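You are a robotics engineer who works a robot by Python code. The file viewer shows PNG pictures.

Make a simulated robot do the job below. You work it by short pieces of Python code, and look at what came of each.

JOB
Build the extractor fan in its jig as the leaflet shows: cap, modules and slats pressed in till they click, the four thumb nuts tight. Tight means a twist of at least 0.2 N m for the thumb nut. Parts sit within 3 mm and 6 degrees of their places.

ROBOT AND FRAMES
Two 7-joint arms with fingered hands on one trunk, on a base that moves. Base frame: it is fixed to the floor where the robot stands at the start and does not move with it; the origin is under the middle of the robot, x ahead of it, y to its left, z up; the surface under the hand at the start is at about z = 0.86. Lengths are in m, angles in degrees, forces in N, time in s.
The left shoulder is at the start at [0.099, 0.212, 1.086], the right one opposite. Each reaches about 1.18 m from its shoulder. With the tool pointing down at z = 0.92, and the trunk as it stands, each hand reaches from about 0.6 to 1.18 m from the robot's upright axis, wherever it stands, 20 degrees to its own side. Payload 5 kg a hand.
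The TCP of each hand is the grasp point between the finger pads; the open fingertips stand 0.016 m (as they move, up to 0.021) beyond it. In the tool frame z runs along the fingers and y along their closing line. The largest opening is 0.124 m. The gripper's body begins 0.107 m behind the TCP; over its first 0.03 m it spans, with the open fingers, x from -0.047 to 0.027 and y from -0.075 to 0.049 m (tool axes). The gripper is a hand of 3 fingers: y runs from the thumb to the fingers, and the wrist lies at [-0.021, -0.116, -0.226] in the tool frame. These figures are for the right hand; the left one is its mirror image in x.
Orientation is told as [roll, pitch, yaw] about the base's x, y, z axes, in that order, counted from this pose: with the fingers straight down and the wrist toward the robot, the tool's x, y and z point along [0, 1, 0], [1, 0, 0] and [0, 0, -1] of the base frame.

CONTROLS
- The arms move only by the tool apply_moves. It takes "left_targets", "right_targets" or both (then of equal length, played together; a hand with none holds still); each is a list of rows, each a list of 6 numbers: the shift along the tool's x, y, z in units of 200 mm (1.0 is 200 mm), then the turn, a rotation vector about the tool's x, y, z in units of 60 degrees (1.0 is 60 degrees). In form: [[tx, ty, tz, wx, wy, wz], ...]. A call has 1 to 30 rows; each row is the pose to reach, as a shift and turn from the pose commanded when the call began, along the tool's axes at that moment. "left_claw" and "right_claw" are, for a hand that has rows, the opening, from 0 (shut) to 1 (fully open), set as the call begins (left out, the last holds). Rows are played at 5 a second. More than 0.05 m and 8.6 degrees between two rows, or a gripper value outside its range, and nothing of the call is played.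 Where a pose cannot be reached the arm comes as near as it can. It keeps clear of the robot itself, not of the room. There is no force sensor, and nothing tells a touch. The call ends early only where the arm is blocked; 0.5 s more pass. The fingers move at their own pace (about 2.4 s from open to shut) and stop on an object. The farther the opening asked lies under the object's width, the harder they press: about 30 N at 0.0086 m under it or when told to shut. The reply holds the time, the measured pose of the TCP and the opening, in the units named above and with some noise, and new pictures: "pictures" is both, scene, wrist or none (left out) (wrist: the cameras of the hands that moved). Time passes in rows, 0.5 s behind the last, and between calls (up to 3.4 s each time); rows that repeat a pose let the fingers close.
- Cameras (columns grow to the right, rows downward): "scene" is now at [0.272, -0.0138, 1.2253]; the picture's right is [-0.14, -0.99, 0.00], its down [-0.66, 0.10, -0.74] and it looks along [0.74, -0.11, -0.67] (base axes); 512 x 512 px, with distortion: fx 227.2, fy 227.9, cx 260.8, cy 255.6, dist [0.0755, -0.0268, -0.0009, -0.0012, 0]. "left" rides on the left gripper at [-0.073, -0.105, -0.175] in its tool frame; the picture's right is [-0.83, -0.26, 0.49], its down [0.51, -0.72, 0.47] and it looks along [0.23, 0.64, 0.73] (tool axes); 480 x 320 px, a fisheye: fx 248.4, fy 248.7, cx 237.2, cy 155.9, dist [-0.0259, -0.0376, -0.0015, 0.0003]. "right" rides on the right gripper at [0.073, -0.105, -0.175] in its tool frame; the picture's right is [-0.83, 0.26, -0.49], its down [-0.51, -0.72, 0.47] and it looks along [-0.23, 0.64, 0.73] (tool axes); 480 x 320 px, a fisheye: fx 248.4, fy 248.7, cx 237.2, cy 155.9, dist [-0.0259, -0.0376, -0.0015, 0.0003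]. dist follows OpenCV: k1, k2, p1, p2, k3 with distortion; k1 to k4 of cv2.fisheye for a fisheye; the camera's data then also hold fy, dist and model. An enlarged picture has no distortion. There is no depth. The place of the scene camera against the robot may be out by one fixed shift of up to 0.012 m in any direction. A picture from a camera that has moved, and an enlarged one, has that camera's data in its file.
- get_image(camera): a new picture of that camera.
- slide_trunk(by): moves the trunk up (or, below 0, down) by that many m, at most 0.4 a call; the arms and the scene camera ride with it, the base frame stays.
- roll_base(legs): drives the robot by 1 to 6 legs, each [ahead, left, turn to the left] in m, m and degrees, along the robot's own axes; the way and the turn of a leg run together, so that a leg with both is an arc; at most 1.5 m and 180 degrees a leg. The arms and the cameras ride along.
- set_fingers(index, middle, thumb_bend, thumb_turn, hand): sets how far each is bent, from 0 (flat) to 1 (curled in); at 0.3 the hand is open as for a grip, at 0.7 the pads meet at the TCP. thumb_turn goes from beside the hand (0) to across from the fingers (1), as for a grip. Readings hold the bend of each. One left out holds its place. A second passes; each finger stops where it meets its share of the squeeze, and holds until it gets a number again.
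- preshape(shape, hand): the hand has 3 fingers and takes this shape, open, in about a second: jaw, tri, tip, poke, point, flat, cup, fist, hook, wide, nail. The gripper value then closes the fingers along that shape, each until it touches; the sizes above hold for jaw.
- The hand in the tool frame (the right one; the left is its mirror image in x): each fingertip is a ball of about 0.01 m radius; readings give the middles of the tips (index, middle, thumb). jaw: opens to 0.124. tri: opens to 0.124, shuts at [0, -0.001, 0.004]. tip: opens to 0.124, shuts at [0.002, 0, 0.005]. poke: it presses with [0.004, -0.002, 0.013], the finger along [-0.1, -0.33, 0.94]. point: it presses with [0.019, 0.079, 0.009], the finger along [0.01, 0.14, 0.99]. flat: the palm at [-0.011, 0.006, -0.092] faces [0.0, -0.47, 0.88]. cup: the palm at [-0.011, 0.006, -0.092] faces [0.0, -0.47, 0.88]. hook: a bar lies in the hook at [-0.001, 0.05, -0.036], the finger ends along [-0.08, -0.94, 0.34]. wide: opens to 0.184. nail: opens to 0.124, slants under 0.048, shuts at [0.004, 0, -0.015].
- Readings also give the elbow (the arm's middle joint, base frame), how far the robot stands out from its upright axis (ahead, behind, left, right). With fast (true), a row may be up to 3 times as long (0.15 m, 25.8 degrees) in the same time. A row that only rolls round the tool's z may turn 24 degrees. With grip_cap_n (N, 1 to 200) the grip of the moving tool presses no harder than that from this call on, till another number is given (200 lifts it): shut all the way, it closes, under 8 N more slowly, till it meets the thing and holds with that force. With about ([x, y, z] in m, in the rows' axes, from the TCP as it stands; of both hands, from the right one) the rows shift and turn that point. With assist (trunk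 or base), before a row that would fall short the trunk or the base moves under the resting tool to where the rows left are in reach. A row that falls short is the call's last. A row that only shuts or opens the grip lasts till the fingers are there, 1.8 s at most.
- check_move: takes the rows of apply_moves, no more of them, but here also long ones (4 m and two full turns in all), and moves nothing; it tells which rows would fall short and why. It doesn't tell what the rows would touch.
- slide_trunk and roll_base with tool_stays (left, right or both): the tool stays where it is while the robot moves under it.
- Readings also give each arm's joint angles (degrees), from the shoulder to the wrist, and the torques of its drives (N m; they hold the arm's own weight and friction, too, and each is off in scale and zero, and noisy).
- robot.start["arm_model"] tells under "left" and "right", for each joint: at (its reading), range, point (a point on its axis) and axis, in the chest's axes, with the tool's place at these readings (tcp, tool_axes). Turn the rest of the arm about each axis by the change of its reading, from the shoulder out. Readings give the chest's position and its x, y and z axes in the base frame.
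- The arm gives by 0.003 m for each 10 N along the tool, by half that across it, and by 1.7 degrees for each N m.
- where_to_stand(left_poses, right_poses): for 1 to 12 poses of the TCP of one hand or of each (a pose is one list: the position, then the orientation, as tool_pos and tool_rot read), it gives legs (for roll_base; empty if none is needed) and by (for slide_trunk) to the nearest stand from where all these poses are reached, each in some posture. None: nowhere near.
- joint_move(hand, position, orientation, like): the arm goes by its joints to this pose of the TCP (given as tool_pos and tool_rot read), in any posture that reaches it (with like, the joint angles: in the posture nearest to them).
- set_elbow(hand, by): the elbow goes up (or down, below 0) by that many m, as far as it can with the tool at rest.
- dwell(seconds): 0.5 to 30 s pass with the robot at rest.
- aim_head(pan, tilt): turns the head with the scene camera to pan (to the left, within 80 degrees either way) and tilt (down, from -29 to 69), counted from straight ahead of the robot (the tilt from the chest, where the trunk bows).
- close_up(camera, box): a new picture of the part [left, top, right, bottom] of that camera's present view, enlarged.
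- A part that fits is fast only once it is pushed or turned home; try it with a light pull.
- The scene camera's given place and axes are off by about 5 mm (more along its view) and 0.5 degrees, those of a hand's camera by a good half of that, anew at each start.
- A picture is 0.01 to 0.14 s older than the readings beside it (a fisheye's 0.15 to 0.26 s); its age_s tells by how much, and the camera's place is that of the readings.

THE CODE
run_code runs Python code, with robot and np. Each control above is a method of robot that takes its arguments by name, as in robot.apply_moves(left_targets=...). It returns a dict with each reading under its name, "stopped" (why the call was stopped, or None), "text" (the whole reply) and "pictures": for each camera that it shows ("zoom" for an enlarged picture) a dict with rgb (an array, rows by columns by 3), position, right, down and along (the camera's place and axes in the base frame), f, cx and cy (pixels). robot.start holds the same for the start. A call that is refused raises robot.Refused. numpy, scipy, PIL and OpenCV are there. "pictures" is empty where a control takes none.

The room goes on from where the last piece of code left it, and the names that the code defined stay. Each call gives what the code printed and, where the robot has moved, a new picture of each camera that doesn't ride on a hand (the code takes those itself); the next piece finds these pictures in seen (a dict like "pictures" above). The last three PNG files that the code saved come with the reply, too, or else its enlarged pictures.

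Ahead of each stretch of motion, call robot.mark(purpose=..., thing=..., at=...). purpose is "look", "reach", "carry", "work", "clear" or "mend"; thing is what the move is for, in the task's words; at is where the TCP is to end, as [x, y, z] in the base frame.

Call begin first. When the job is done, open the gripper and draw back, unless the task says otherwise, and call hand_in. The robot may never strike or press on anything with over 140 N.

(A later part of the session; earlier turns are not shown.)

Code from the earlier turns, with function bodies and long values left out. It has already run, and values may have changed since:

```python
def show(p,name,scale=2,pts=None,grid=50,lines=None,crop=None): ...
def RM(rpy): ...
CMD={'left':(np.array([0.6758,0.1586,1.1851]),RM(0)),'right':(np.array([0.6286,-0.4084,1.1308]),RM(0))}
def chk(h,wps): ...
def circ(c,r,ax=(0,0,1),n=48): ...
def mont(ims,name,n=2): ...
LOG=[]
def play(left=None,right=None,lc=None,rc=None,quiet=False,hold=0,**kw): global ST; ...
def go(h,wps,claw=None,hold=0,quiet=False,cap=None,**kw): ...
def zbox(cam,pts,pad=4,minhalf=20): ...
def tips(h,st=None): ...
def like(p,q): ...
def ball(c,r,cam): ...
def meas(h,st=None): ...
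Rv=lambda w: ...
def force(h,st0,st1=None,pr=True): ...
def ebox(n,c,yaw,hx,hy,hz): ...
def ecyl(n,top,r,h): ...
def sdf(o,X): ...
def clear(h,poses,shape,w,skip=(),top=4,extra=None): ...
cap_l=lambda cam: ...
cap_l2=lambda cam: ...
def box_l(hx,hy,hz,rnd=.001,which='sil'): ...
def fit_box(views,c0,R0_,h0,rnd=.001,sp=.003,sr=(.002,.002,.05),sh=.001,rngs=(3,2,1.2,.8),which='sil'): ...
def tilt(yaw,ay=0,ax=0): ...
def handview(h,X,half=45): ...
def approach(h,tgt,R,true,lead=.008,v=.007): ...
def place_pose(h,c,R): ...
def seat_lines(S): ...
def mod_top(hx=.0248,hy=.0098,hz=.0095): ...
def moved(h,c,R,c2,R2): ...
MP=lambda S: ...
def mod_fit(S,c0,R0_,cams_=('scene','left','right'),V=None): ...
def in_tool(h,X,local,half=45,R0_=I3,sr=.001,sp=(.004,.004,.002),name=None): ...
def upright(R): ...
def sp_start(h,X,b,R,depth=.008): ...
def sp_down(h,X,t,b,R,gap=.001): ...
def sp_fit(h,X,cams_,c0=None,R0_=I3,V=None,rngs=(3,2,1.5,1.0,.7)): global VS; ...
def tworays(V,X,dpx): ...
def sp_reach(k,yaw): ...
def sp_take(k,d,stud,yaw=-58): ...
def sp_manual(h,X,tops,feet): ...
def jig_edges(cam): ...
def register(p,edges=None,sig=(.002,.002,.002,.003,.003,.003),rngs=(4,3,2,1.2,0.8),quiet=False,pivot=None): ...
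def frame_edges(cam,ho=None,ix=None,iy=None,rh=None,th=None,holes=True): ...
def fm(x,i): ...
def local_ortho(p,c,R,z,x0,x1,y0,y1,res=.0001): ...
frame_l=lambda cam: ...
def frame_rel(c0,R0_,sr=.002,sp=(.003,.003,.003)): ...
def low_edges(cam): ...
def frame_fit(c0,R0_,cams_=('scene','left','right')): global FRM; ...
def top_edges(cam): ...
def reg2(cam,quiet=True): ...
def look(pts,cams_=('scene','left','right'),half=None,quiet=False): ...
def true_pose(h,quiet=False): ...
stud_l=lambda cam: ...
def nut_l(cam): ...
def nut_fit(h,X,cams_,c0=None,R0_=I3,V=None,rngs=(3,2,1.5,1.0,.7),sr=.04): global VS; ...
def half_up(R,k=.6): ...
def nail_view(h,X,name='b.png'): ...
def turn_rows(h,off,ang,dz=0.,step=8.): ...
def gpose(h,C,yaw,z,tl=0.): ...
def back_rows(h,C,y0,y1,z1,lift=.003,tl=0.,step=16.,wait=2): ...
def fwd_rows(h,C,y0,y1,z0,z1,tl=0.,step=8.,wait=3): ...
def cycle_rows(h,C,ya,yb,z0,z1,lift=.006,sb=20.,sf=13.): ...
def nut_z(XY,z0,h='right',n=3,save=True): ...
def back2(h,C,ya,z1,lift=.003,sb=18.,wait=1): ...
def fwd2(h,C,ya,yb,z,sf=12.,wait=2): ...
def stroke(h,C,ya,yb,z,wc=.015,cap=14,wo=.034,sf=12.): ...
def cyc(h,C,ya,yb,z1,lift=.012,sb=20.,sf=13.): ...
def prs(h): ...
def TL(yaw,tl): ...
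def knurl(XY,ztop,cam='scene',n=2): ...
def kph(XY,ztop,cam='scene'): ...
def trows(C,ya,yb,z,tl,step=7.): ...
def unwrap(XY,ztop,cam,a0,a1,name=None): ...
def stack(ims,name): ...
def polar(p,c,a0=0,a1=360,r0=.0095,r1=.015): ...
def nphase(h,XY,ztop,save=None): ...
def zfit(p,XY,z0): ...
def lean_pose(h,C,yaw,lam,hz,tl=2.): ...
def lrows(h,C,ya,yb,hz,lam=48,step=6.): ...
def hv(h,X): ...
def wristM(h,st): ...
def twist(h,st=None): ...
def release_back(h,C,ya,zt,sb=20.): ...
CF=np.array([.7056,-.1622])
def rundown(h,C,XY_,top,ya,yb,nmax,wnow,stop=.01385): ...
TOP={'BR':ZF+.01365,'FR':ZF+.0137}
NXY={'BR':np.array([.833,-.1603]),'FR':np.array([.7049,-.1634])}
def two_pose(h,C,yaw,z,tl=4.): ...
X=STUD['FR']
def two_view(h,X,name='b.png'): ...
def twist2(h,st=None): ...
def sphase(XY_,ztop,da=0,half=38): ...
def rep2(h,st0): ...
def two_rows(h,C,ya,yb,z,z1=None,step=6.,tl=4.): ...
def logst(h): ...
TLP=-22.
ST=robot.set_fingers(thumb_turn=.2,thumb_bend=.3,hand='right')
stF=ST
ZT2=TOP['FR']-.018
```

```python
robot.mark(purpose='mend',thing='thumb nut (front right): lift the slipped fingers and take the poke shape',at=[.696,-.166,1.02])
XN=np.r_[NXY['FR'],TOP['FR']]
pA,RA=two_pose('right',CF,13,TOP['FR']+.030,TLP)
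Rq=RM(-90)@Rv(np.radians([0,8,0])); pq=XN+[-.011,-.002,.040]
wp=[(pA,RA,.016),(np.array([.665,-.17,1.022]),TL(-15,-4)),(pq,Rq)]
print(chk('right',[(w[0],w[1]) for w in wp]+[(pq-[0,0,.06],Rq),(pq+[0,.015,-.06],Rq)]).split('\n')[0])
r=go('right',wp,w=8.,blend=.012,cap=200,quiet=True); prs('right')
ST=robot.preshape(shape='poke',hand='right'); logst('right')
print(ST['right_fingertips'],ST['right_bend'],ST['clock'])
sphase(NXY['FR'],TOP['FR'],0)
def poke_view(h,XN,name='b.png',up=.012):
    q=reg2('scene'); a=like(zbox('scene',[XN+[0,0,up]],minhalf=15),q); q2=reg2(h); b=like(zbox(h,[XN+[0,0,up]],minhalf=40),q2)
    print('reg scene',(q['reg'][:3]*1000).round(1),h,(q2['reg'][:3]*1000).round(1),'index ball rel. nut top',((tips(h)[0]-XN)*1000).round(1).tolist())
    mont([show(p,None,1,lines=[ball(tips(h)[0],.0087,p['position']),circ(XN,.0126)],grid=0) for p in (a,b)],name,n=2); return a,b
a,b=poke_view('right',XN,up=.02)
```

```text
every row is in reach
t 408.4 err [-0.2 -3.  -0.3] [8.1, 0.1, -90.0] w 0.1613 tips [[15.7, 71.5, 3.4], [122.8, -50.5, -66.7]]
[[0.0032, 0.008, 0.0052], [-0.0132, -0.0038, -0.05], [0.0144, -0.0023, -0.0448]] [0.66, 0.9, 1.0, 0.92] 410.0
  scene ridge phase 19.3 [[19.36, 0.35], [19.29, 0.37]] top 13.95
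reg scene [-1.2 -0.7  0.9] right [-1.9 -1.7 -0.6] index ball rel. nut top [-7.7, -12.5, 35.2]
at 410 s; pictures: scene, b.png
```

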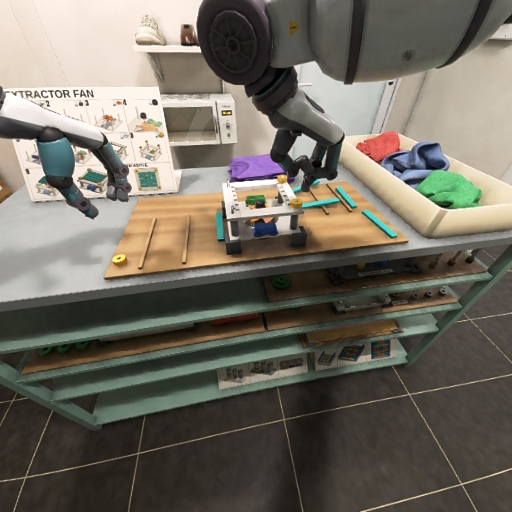

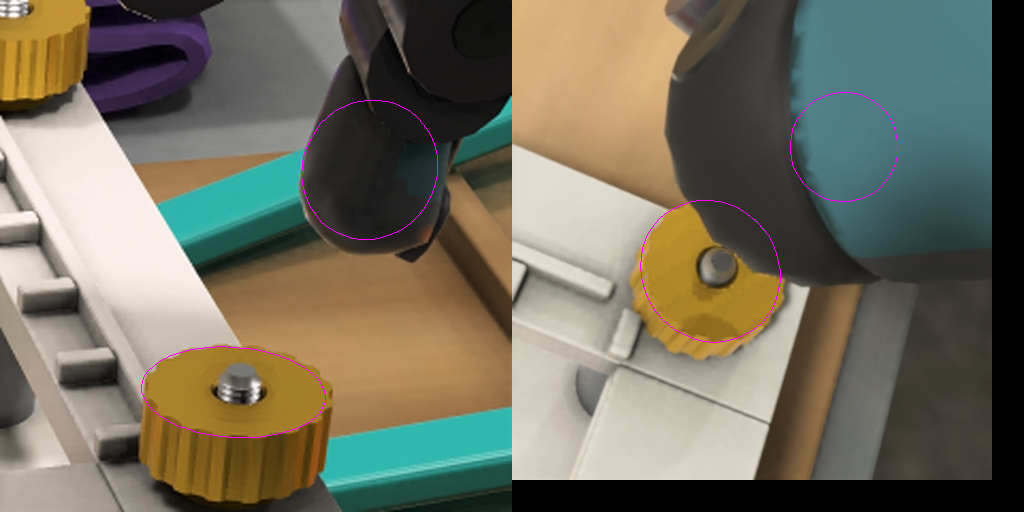

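```python
robot.mark(purpose='reach',thing='thumb nut (front right)',at=list(XN+[-.012,.012,.016]))
p0,R0_=CMD['right']
r=go('right',[(p0+[-.002,.016,-.019],R0_)],v=.012,hold=1,quiet=True); prs('right'); stF=ST
def poke_view(h,XN,name='b.png',up=.008,other='left'):
    q=reg2('scene'); a=like(zbox('scene',[XN+[0,0,up]],minhalf=12),q); q2=reg2(other); b=like(zbox(other,[XN+[0,0,up]],minhalf=14),q2)
    print('reg scene',(q['reg'][:3]*1000).round(1),other,(q2['reg'][:3]*1000).round(1),'index ball rel. nut top',((tips(h)[0]-XN)*1000).round(1).tolist())
    mont([show(p,None,1.5,lines=[ball(tips(h)[0],.0087,p['position']),circ(XN,.0126)],grid=0) for p in (a,b)],name,n=2); return a,b
a,b=poke_view('right',XN); print(a['position'],b['position'])
```

```text
t 411.0 err [-1.1  0.1  0.6] [8.1, 0.0, -89.9] w 0.0001 tips [[4.2, 2.1, 3.9], [9.2, -4.3, -50.1]]
reg scene [-0.5 -0.9  0.6] left [-1.7  1.2  0.8] index ball rel. nut top [-9.4, 12.0, 18.3]
[ 0.2676 -0.0183  1.2302] [0.5764 0.1902 1.1852]
at 411 s; pictures: scene, b.png
```

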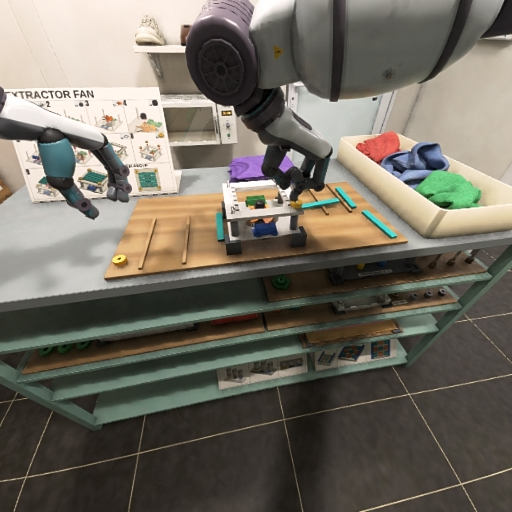

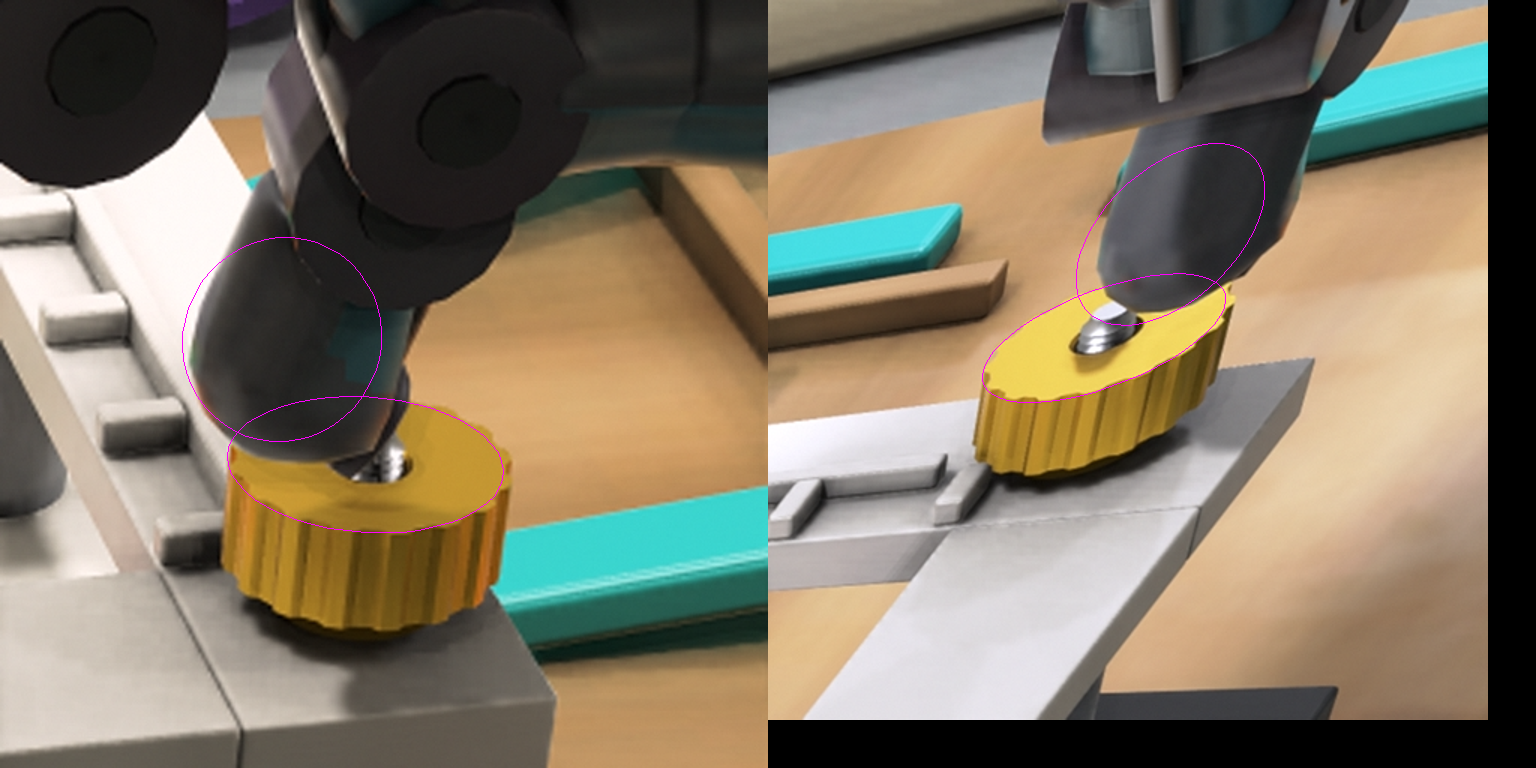

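```python
robot.mark(purpose='work',thing='thumb nut (front right): tighten',at=list(XN+[-.012,.008,.016]))
p0,R0_=CMD['right']; pC=p0+[.0008,-.0085,-.0058]   # nail just touching
r=go('right',[(pC+[0,0,.002],R0_),(pC+[0,0,-.009],R0_)],v=.006,blend=.002,quiet=True); prs('right'); force('right',stF)
a,b=poke_view('right',XN,up=.004); sphase(NXY['FR'],TOP['FR'],0)
```

```text
t 412.0 err [-2.4 -0.9  6.7] [8.4, 0.0, -89.9] w 0.0001 tips [[5.0, 1.1, 3.7], [8.5, -4.8, -50.0]]
force on hand [ 1.  -1.9 11.9] resid [-0.42 -0.58  0.02  0.08 -0.02  0.04  0.03]
reg scene [-0.6 -0.6  0.5] left [-0.1  0.5  1. ] index ball rel. nut top [-9.1, 3.5, 9.9]
  scene ridge phase 17.7 [[8.57, 0.13], [18.44, 0.36]] top 13.91
at 412 s; pictures: scene, b.png
```

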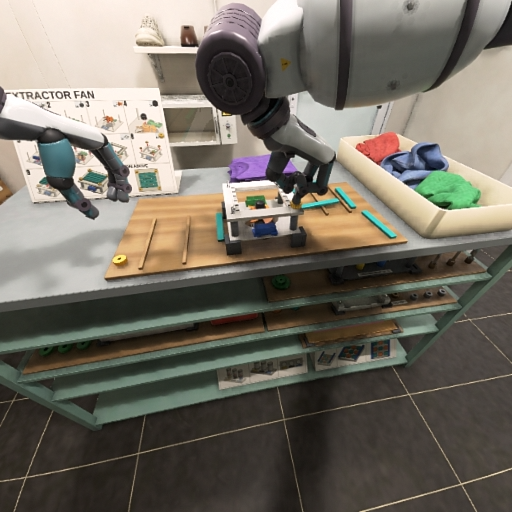

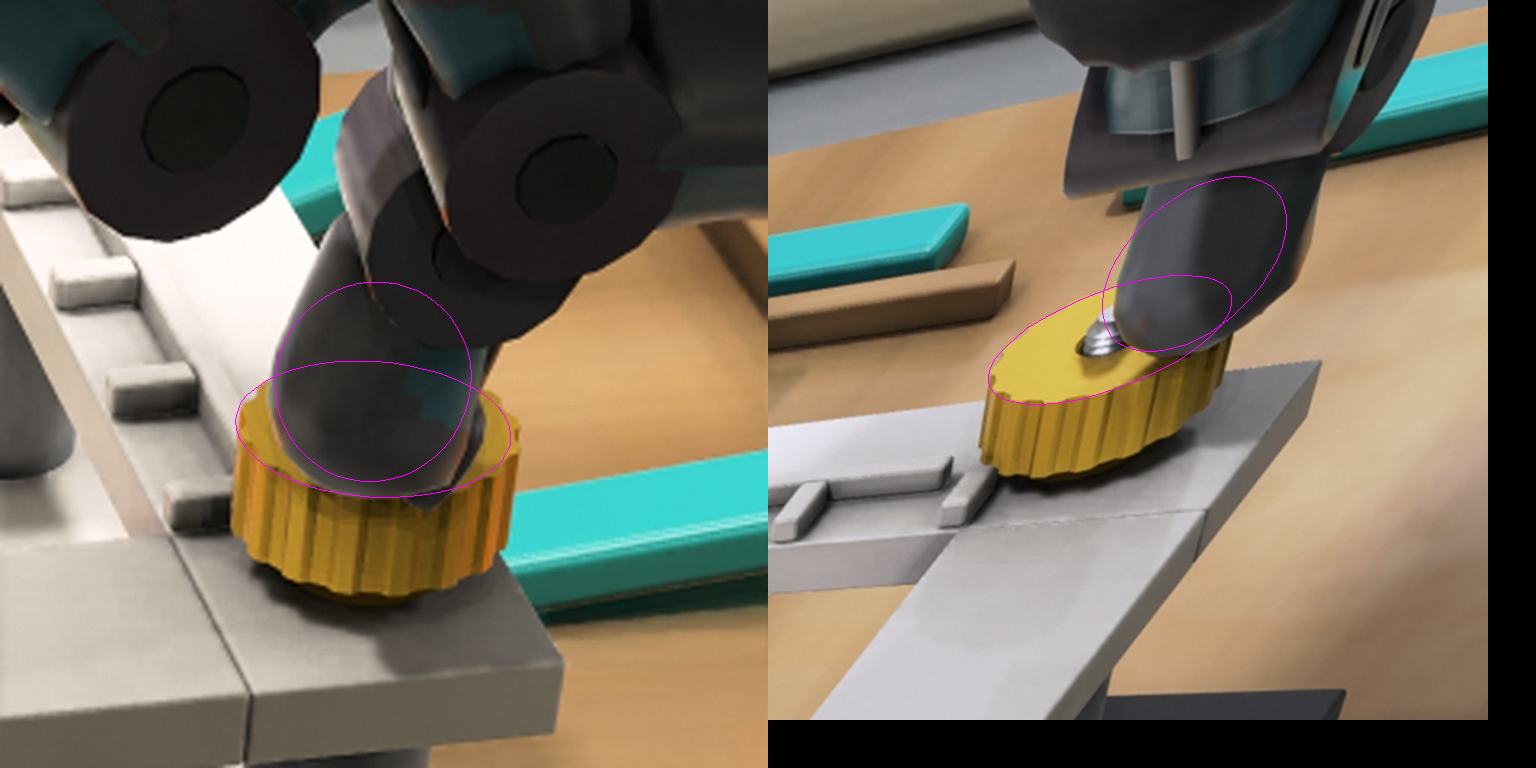

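```python
def pk(h,st0,k,da=0):
    F=force(h,st0,pr=False); t=np.array(ST[h+'_fingertips'])[0]*1000
    print('t',ST['clock'],'F on hand',F.round(1),'err',((np.array(ST[h+'_tool_pos'])-CMD[h][0])*1000).round(1),'tip',t.round(1),'ball rel',((tips(h)[0]-np.r_[NXY[k],TOP[k]])*1000).round(1)); sphase(NXY[k],TOP[k],da); return F
for dy,dz in ((.003,-.020),(.006,-.028)):
    r=go('right',[(pC+[0,dy,dz],R0_)],v=.005,quiet=True); F=pk('right',stF,'FR')
a,b=poke_view('right',XN,up=.004)
```

```text
t 413.0 F on hand [-0.9 -8.8 35. ] err [-2.7 -3.6 18. ] tip [4.2 1.4 3.6] ball rel [-10.2   3.5  10.3]
  scene ridge phase 17.7 [[7.4, 0.04], [17.84, 0.35]] top 13.89
t 413.9 F on hand [ -2.1 -12.   51.1] err [-1.  -4.3 25.1] tip [4.2 1.8 3.9] ball rel [-8.4  5.3  9.1]
  scene ridge phase 15.4 [[8.46, 0.11], [16.48, 0.35]] top 13.83
reg scene [-0.6 -1.   0.5] left [-1.5 -0.1  1.6] index ball rel. nut top [-8.4, 5.3, 9.1]
at 414 s; pictures: scene, b.png
```

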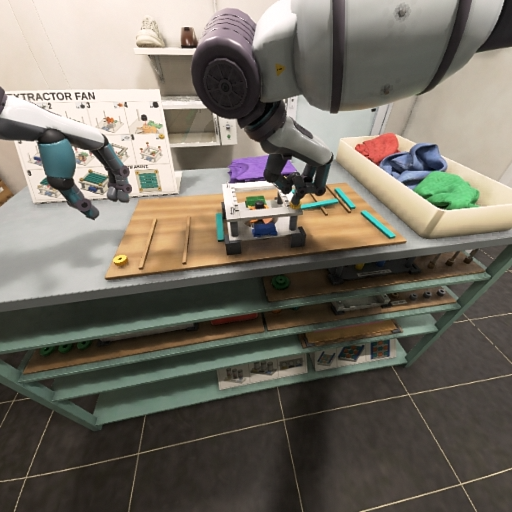

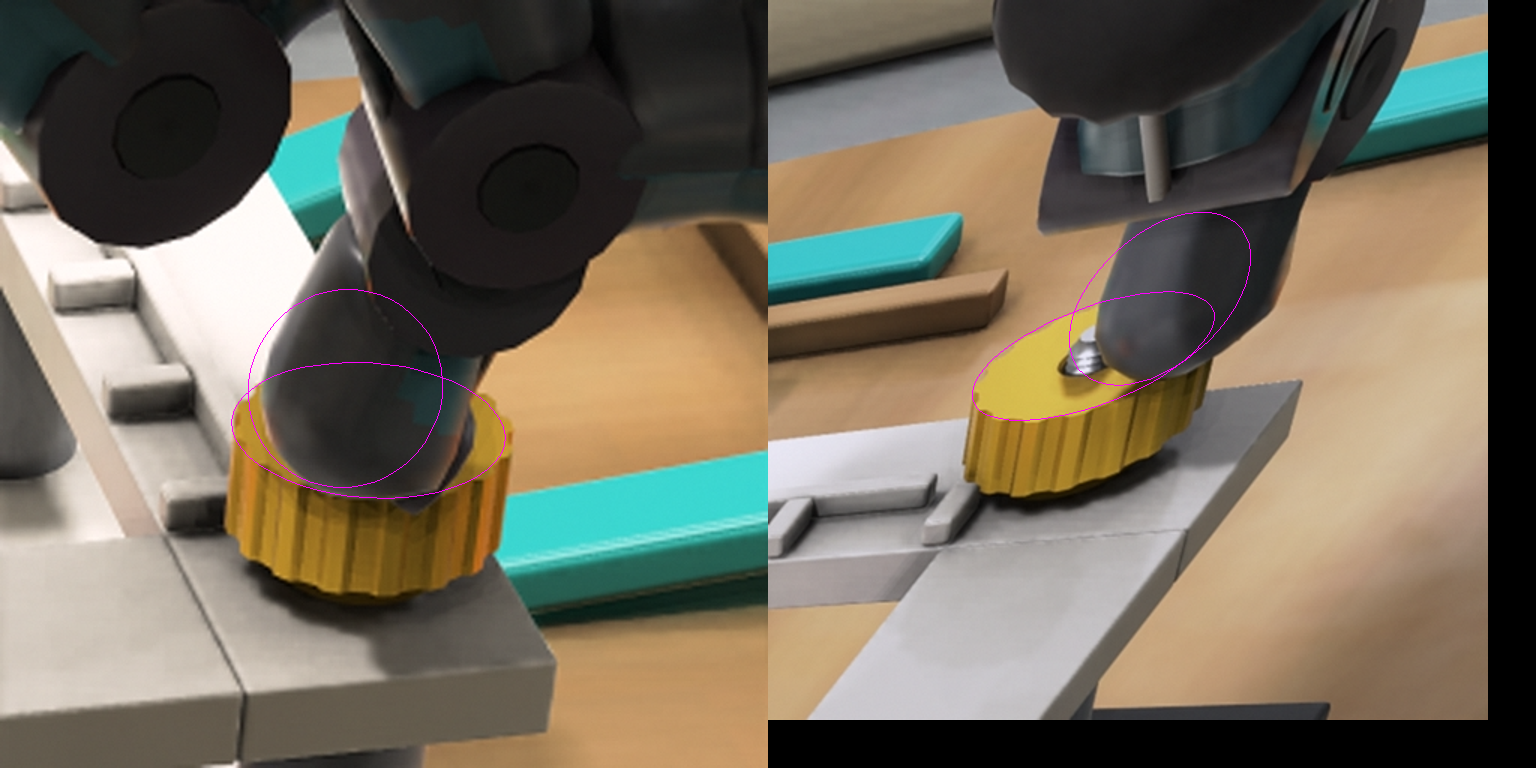

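```python
for dy,dz in ((.009,-.028),(.012,-.028)):
    r=go('right',[(pC+[0,dy,dz],R0_)],v=.005,quiet=True); F=pk('right',stF,'FR')
a,b=poke_view('right',XN,up=.004)
```

```text
t 414.6 F on hand [ -0.5 -15.7  53.9] err [-2.1 -6.4 26.3] tip [4.1 4.1 5. ] ball rel [-9.5  3.9  9.3]
  scene ridge phase 14.7 [[3.9, 0.05], [14.8, 0.32]] top 13.78
t 415.3 F on hand [  3.5 -18.3  51.7] err [-1.7 -5.8 25.8] tip [4.1 4.1 5. ] ball rel [-9.1  7.5  8.8]
  scene ridge phase 3.0 [[17.1, 0.12], [3.87, 0.34]] top 13.77
reg scene [-0.4 -1.1  0.3] left [-0.5 -0.3 -1.4] index ball rel. nut top [-9.1, 7.5, 8.8]
at 415 s; pictures: scene, b.png
```

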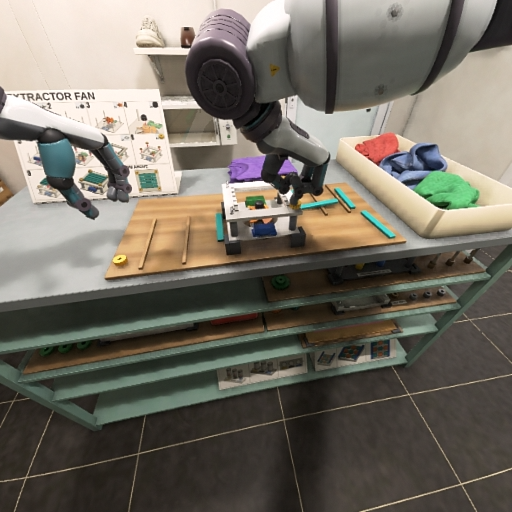

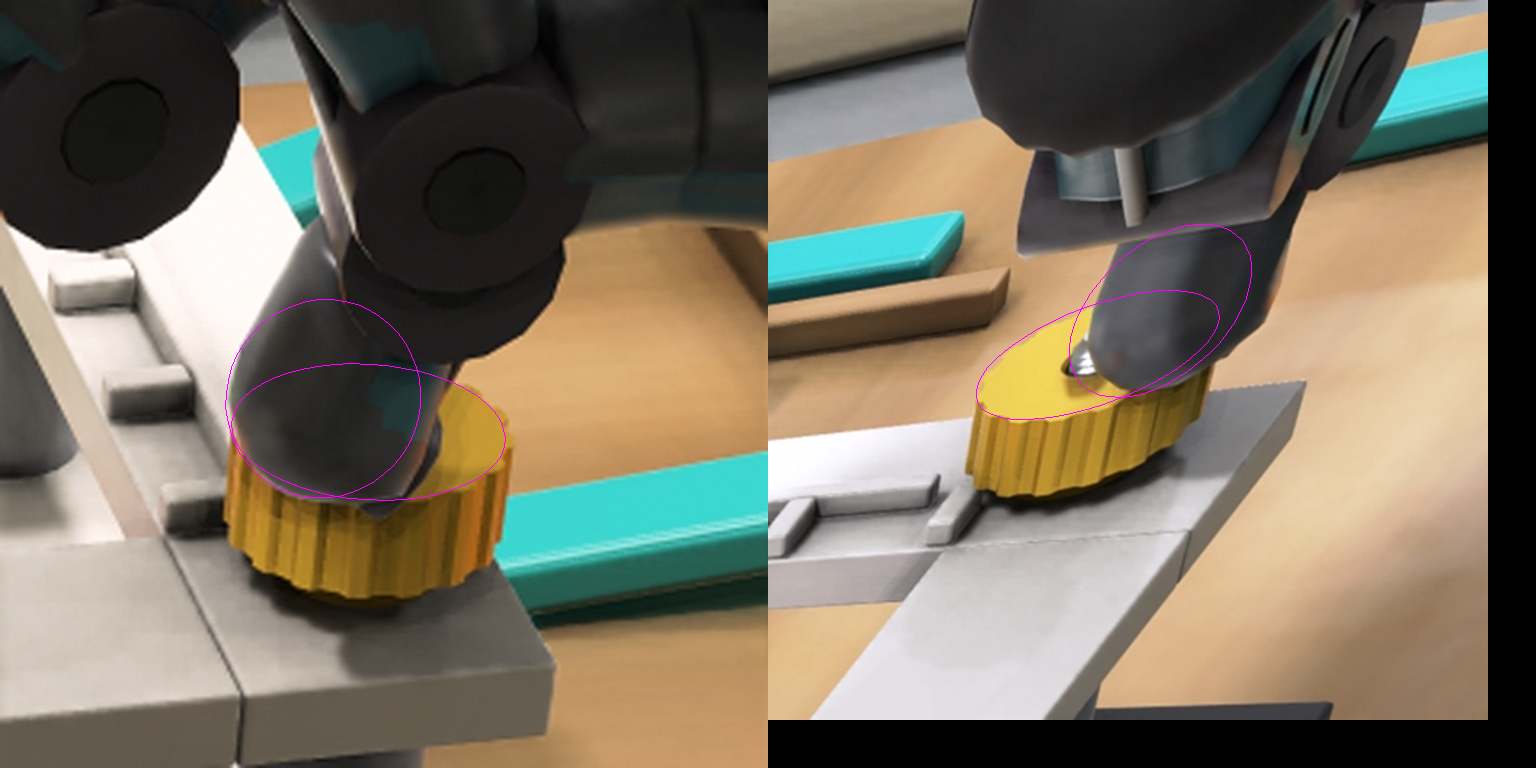

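```python
for dx,dy,dz in ((.0012,.0155,-.028),(.003,.019,-.028)):
    r=go('right',[(pC+[dx,dy,dz],R0_)],v=.005,quiet=True); F=pk('right',stF,'FR',15)
a,b=poke_view('right',XN,up=.004)
```

```text
t 416.1 F on hand [ -0.2 -19.9  52.7] err [-2.9 -7.9 25.3] tip [4.1 4.1 5. ] ball rel [-9.1  8.9  8.3]
  scene ridge phase 18.5 [[18.34, 0.44], [18.81, 0.33]] top 13.77
!! clock: 417.3
left_tool_pos: [0.6986, 0.2131, 1.0117]
left_tool_rot: [-0.1, -0.2, -24.7]
left_width: 0.0427
left_shape: tri
left_bend: [0.57, 0.57, 0.57, 1.0]
left_fingertips: [[-0.0114, 0.0312, 0.0049], [0.0123, 0.0304, 0.0043], [-0.0001, -0.0323, 0.0034]]
left_joint angles: [122.6, 61.6, -66.6, 118.8, 78.8, -77.2, 32.6]
left_joint torques: [29.37, 3.67, 13.28, -0.42, -0.44, 0.97, 0.65]
left_elbow: [0.3537, 0.6172, 1.0901]
right_tool_pos: [0.6926, -0.1418, 0.9761]
right_tool_rot: [8.6, -1.0, -90.0]
right_width: 0.0001
right_shape: poke
right_bend: [0.72, 0.93, 1.0, 1.0]
right_fingertips: [[0.0066, -0.0012, 0.0032], [-0.0131, -0.0049, -0.0568], [0.0079, -0.0039, -0.0493]]
right_joint angles: [154.1, 30.7, -111.1, 110.7, -87.4, 111.1, -15.4]
right_joint torques: [25.93, -4.34, 8.64, -4.02, 0.56, -0.81, 0.0]
right_elbow: [0.4828, -0.4247, 1.2829]
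right joints allow a turn about the tool's z of: [210.0, -140.0]
trunk travel left (down, up): [-0.279, 0.284]
robot x, y, heading: [-0.0009, -0.0008, 0.3]
stands out: [0.78, 0.297, 0.706, 0.512]
chest position: [0.0811, 0.0013, 1.1027]
chest axes: [[0.8105, 0.0014, -0.5857], [-0.002, 1.0, -0.0004], [0.5857, 0.0015, 0.8105]]
head pan, tilt: [-8.3, 42.0]
stopped in row 1 (right hand): the arm was blocked; the commanded pose is now the measured one
t 417.3 F on hand [-1.3 -1.5 14.9] err [-3.1 -2.9 10.7] tip [ 6.6 -1.2  3.2] ball rel [-5.3 22.8 -4.3]
  scene ridge phase 14.6 [[14.3, 0.35], [14.92, 0.33]] top 13.45
reg scene [-0.7 -1.2  0.2] left [-0.7 -1.2 -0.1] index ball rel. nut top [-5.3, 22.8, -4.3]
at 417 s; pictures: scene, b.png
```

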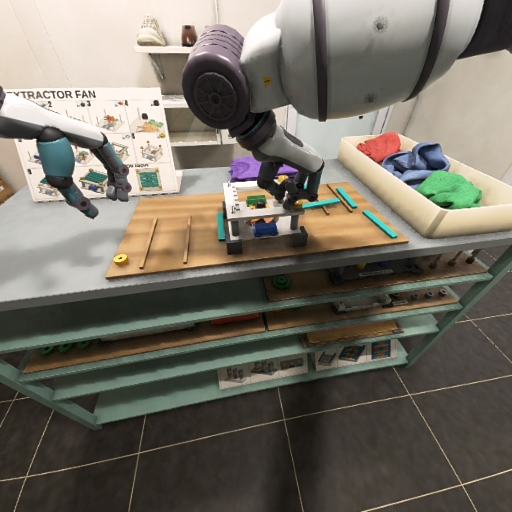

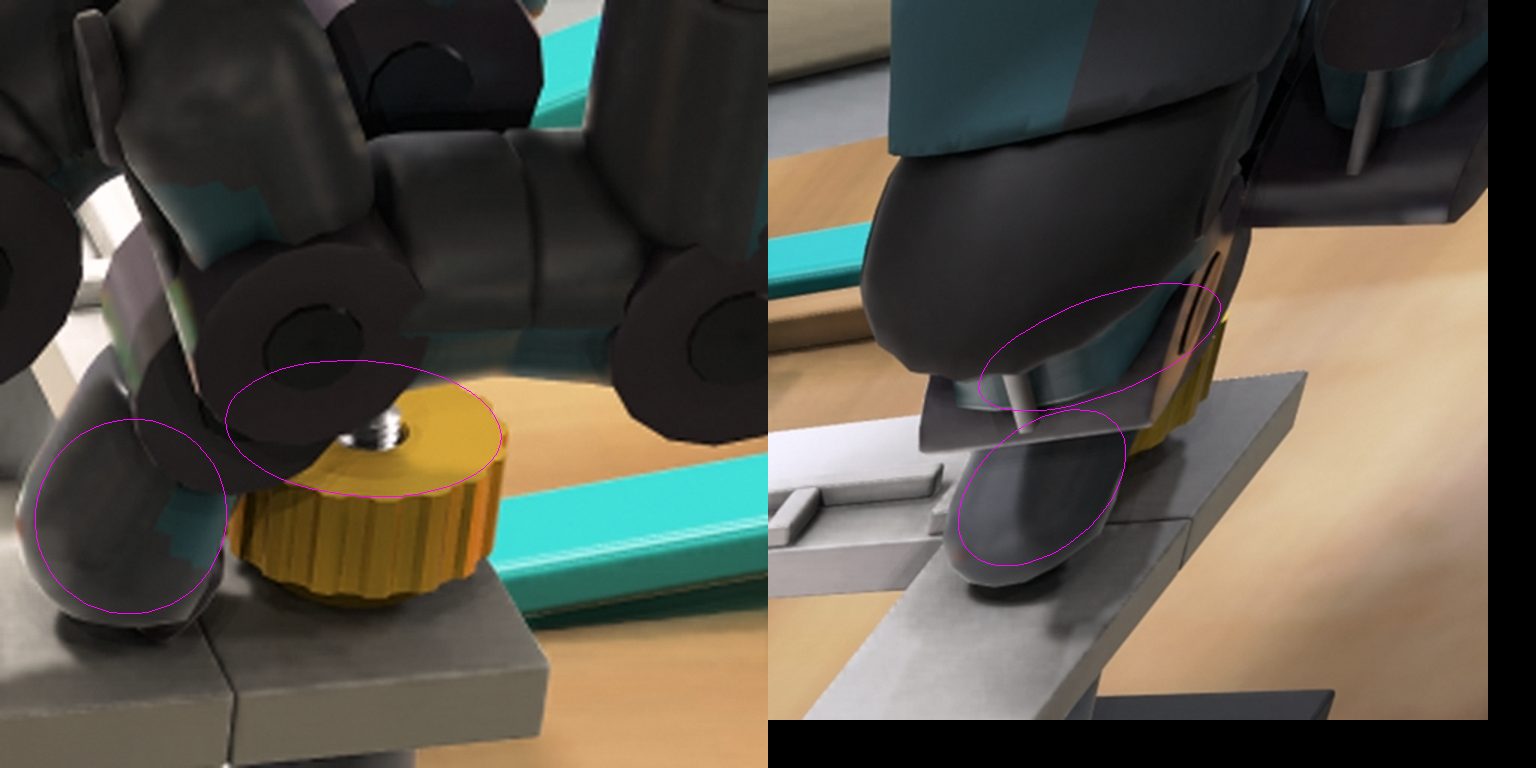

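```python
robot.mark(purpose='mend',thing='thumb nut (front right): lift the slipped finger and set it on the nut again',at=list(XN+[-.01,0,.022]))
CMD['right']=meas('right'); p0,R0_=CMD['right']
Rq=RM(-90)@Rv(np.radians([0,8,0])); tgt=pC+[.002,-.004,.006]
r=go('right',[(p0+[-.001,.002,.026],Rq),(tgt+[0,0,.001],Rq)],v=.012,blend=.003,hold=1); stF=ST
print('ball rel',((tips('right')[0]-XN)*1000).round(1)); sphase(NXY['FR'],TOP['FR'],0)
a,b=poke_view('right',XN)
```

```text
right pos [ 0.6977 -0.1611  0.9943] rot [7.7, 0.1, -90.1] err mm [ 3.   0.8 -6.1] deg [ 0.1  0.3 -0.1] w 0.0001 tips [[0.0046, 0.0011, 0.004], [-0.0131, -0.0049, -0.0568], [0.0079, -0.0052, -0.05]]
   q [155.1, 33.4, -110.2, 110.2, -87.1, 112.0, -18.8] tq [33.81, -3.95, 13.17, -5.7, -0.64, 1.24, 0.31]
t 419.0 stopped None chest [0.0817, 0.0003, 1.1028]
ball rel [-2.1  1.2 12.7]
  scene ridge phase 16.4 [[19.19, 0.08], [15.75, 0.32]] top 13.84
reg scene [-1.1 -0.5  0.7] left [-1.5  0.1  1.2] index ball rel. nut top [-2.1, 1.2, 12.7]
at 419 s; pictures: scene, b.png
```

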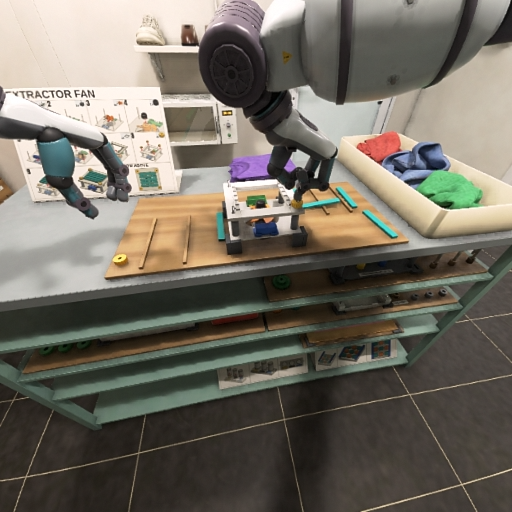

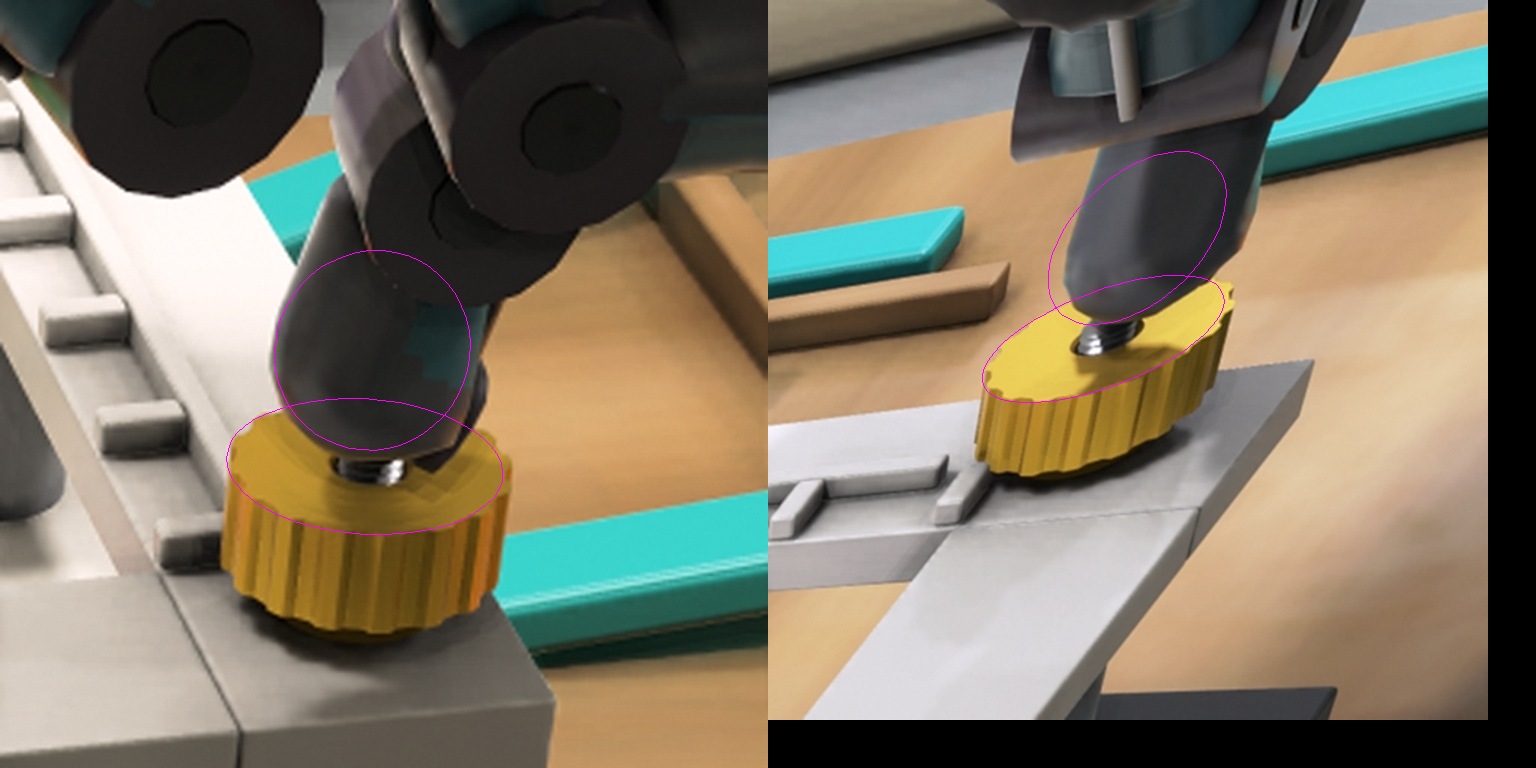

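```python
CMD['right']=(np.array([.6985,-.1612,.9938]),Rq)
robot.mark(purpose='work',thing='thumb nut (front right): tighten',at=list(XN+[-.01,.005,.016]))
pC2=pC+[.002,-.004,0]; print(pC2)
r=go('right',[(pC2+[-.0008,0,.0015],Rq),(pC2+[-.0008,0,-.008],Rq)],v=.005,blend=.001,quiet=True); pk('right',stF,'FR')
a,b=poke_view('right',XN,up=.004)
```

```text
[ 0.6947 -0.1619  0.9934]
t 420.1 F on hand [ 2.2 -1.8  7.5] err [-0.1 -0.8  4.6] tip [ 5.3 -0.4  3.6] ball rel [-5.3  1.1  8.9]
  scene ridge phase 17.9 [[19.12, 0.37], [16.73, 0.38]] top 13.78
reg scene [-0.8 -0.6  0.5] left [-1.7  1.6 -0.8] index ball rel. nut top [-5.3, 1.1, 8.9]
at 420 s; pictures: scene, b.png
```

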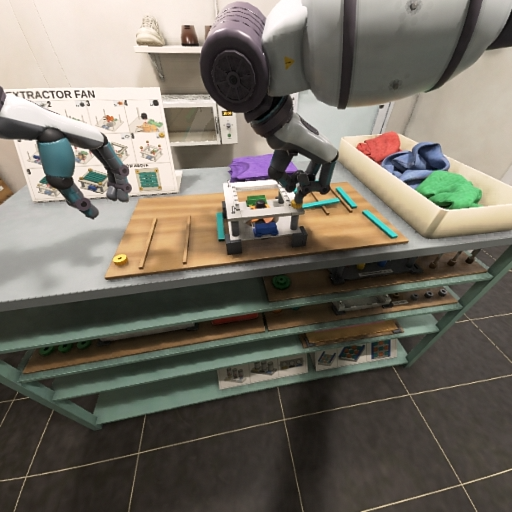

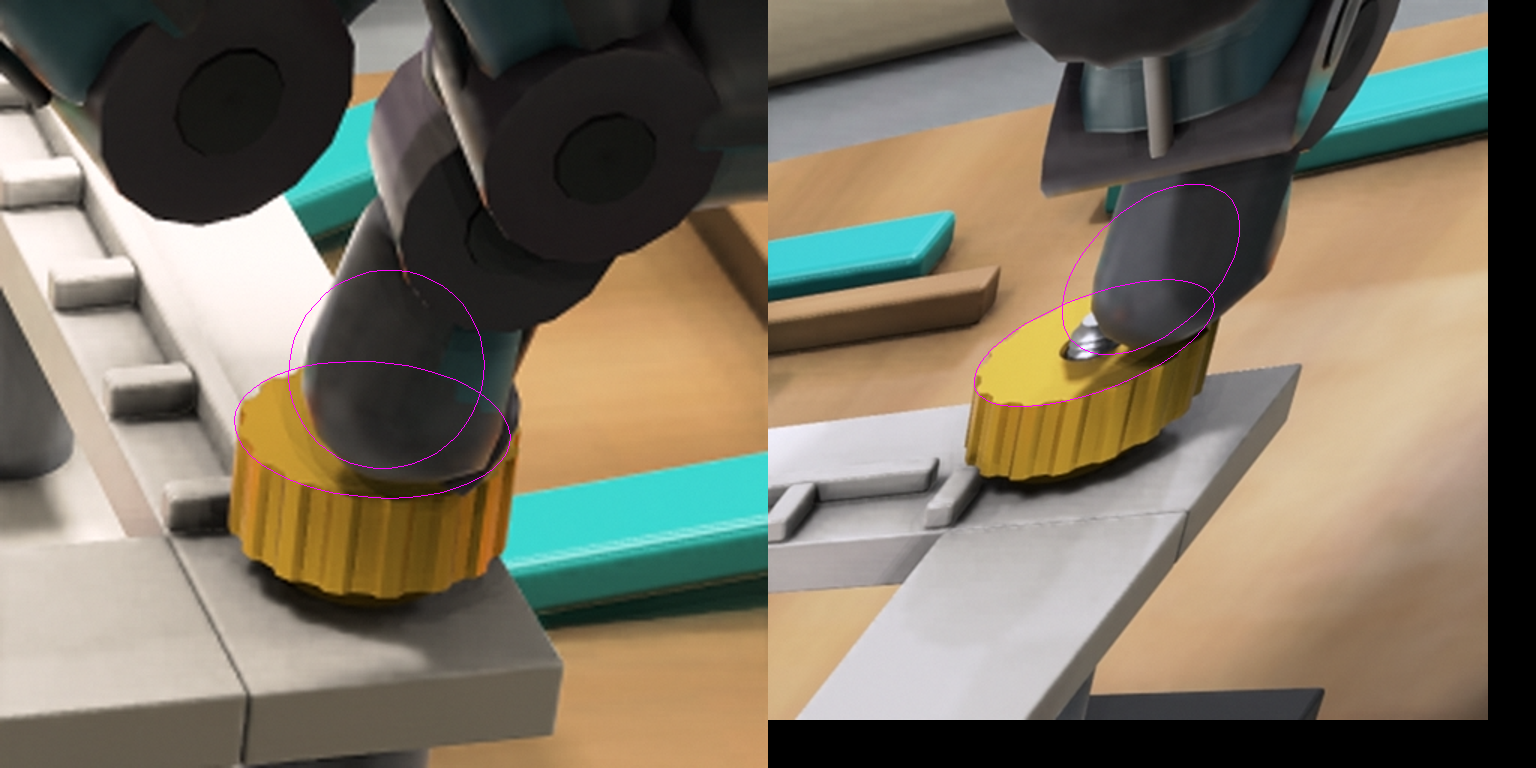

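```python
L={l['clock']:l for c_,l in LOG}; stF=L[411.0]; force('right',stF)
pC2=pC2+[-.0008,0,0]
for dy,dz in ((.006,-.027),(.010,-.034)):
    r=go('right',[(pC2+[0,dy,dz],Rq)],v=.005,quiet=True); F=pk('right',stF,'FR')
    if r['stopped']: break
a,b=poke_view('right',XN,up=.004)
```

```text
force on hand [ 1.8 -1.2  7.8] resid [-0.38  0.2   0.2   0.14 -0.02  0.   -0.01]
t 421.2 F on hand [  3.1 -11.6  49.4] err [-2.8 -3.6 24.1] tip [4.8 1.5 4.1] ball rel [-8.4  2.3  9. ]
  scene ridge phase 15.2 [[15.19, 0.25], [15.23, 0.37]] top 13.66
t 421.9 F on hand [  4.5 -16.9  62.7] err [-2.6 -5.4 30.6] tip [4.  1.8 3.8] ball rel [-9.   4.2  8.7]
  scene ridge phase 13.8 [[13.34, 0.27], [14.22, 0.36]] top 13.65
reg scene [ 0.2 -0.8  0.1] left [-0.4 -0.2 -0.2] index ball rel. nut top [-9.0, 4.2, 8.7]
at 422 s; pictures: scene, b.png
```

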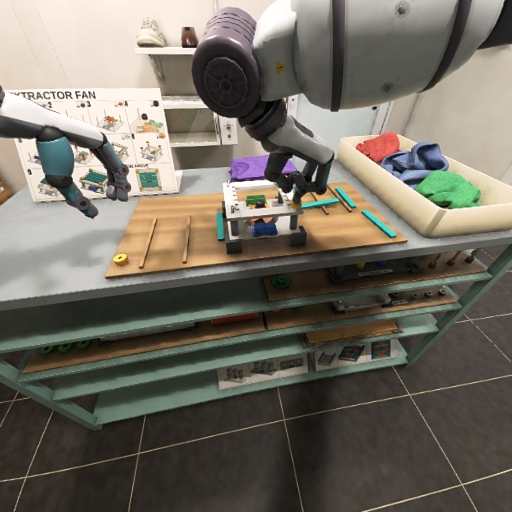

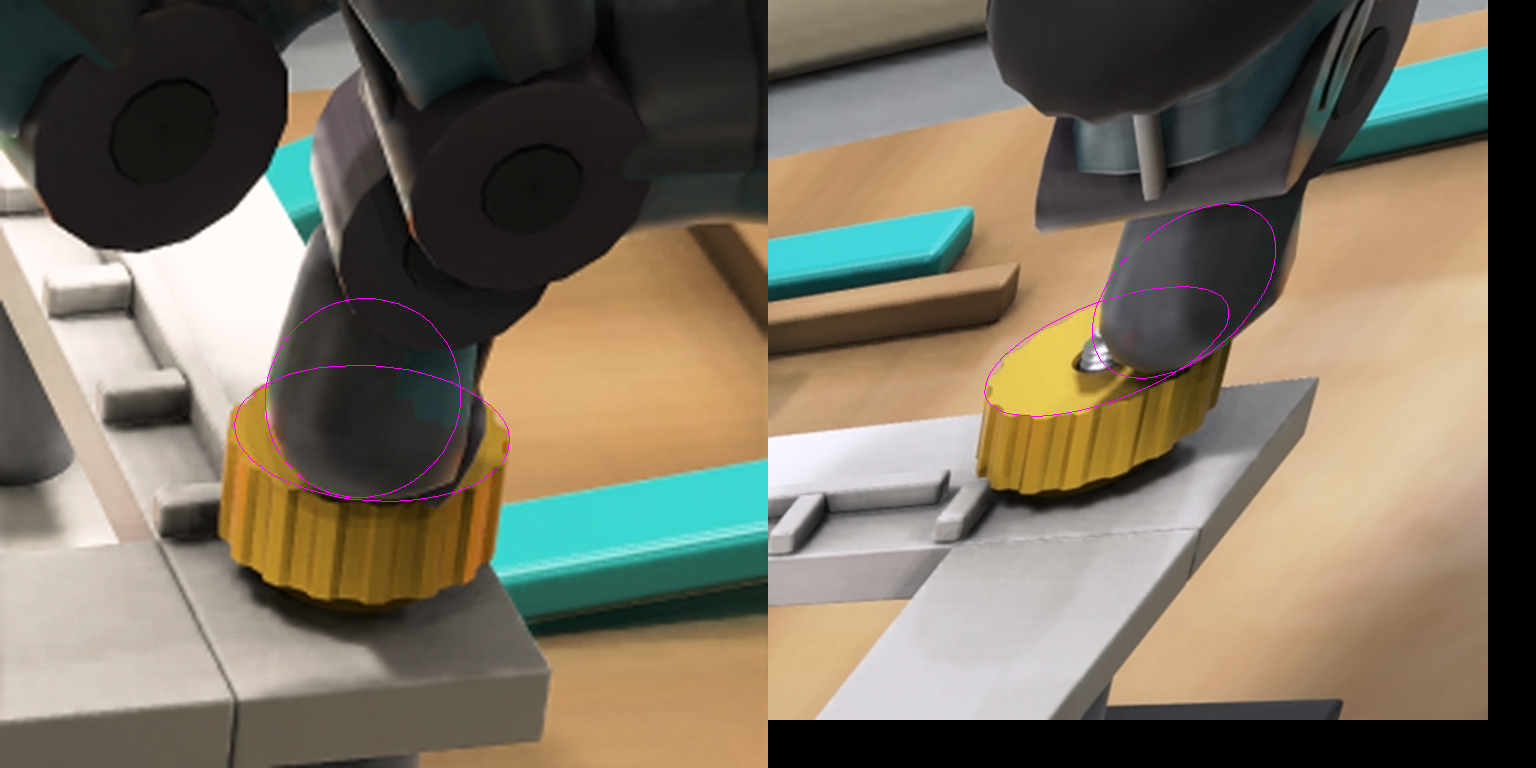

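```python
for dy,dz in ((.013,-.035),(.0155,-.035)):
    r=go('right',[(pC2+[0,dy,dz],Rq)],v=.005,quiet=True); F=pk('right',stF,'FR')
    if r['stopped'] or (tips('right')[0]-XN)[1]>.0075: break
a,b=poke_view('right',XN,up=.004)
```

```text
t 422.4 F on hand [  4.  -20.3  66.9] err [-3.3 -7.8 31.8] tip [3.6 3.1 5. ] ball rel [-10.    3.4   7.7]
  scene ridge phase 15.0 [[15.42, 0.27], [14.59, 0.33]] top 13.67
!! clock: 423.4
left_tool_pos: [0.6986, 0.2161, 1.0116]
left_tool_rot: [-0.1, -0.1, -24.6]
left_width: 0.0427
left_shape: tri
left_bend: [0.57, 0.57, 0.57, 1.0]
left_fingertips: [[-0.0114, 0.0312, 0.0049], [0.0123, 0.0304, 0.0043], [-0.0001, -0.0323, 0.0034]]
left_joint angles: [122.9, 61.5, -66.5, 118.8, 79.1, -77.4, 32.5]
left_joint torques: [29.36, 2.92, 13.22, -0.45, -0.39, 1.01, 0.64]
left_elbow: [0.3562, 0.6194, 1.0885]
right_tool_pos: [0.6954, -0.1508, 0.9917]
right_tool_rot: [9.8, -2.1, -90.6]
right_width: 0.0001
right_shape: poke
right_bend: [0.7, 0.93, 1.0, 1.0]
right_fingertips: [[0.0035, 0.0027, 0.0042], [-0.0131, -0.0049, -0.0568], [0.0077, -0.0052, -0.05]]
right_joint angles: [155.4, 31.7, -110.7, 110.9, -87.9, 112.8, -15.8]
right_joint torques: [30.05, -3.73, 11.5, -4.41, 0.48, 0.41, 0.02]
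right_elbow: [0.4762, -0.4339, 1.2826]
right joints allow a turn about the tool's z of: [210.0, -140.0]
trunk travel left (down, up): [-0.278, 0.286]
robot x, y, heading: [-0.0013, 0.0017, 0.3]
stands out: [0.78, 0.297, 0.706, 0.519]
chest position: [0.0819, 0.001, 1.1002]
chest axes: [[0.8089, 0.0018, -0.588], [-0.0026, 1.0, -0.0006], [0.588, 0.002, 0.8089]]
head pan, tilt: [-8.3, 42.0]
stopped in row 1 (right hand): the arm was blocked; the commanded pose is now the measured one
t 423.4 F on hand [ 1.5 -0.8  6.6] err [ 1.5 -4.4 33.3] tip [3.5 2.7 4.2] ball rel [-5.4  9.7 10. ]
  scene ridge phase 13.8 [[13.7, 0.32], [13.98, 0.33]] top 13.64
reg scene [-1.  -0.5  0.9] left [-1.9  2.4  1.1] index ball rel. nut top [-5.4, 9.7, 10.0]
at 424 s; pictures: scene, b.png
```

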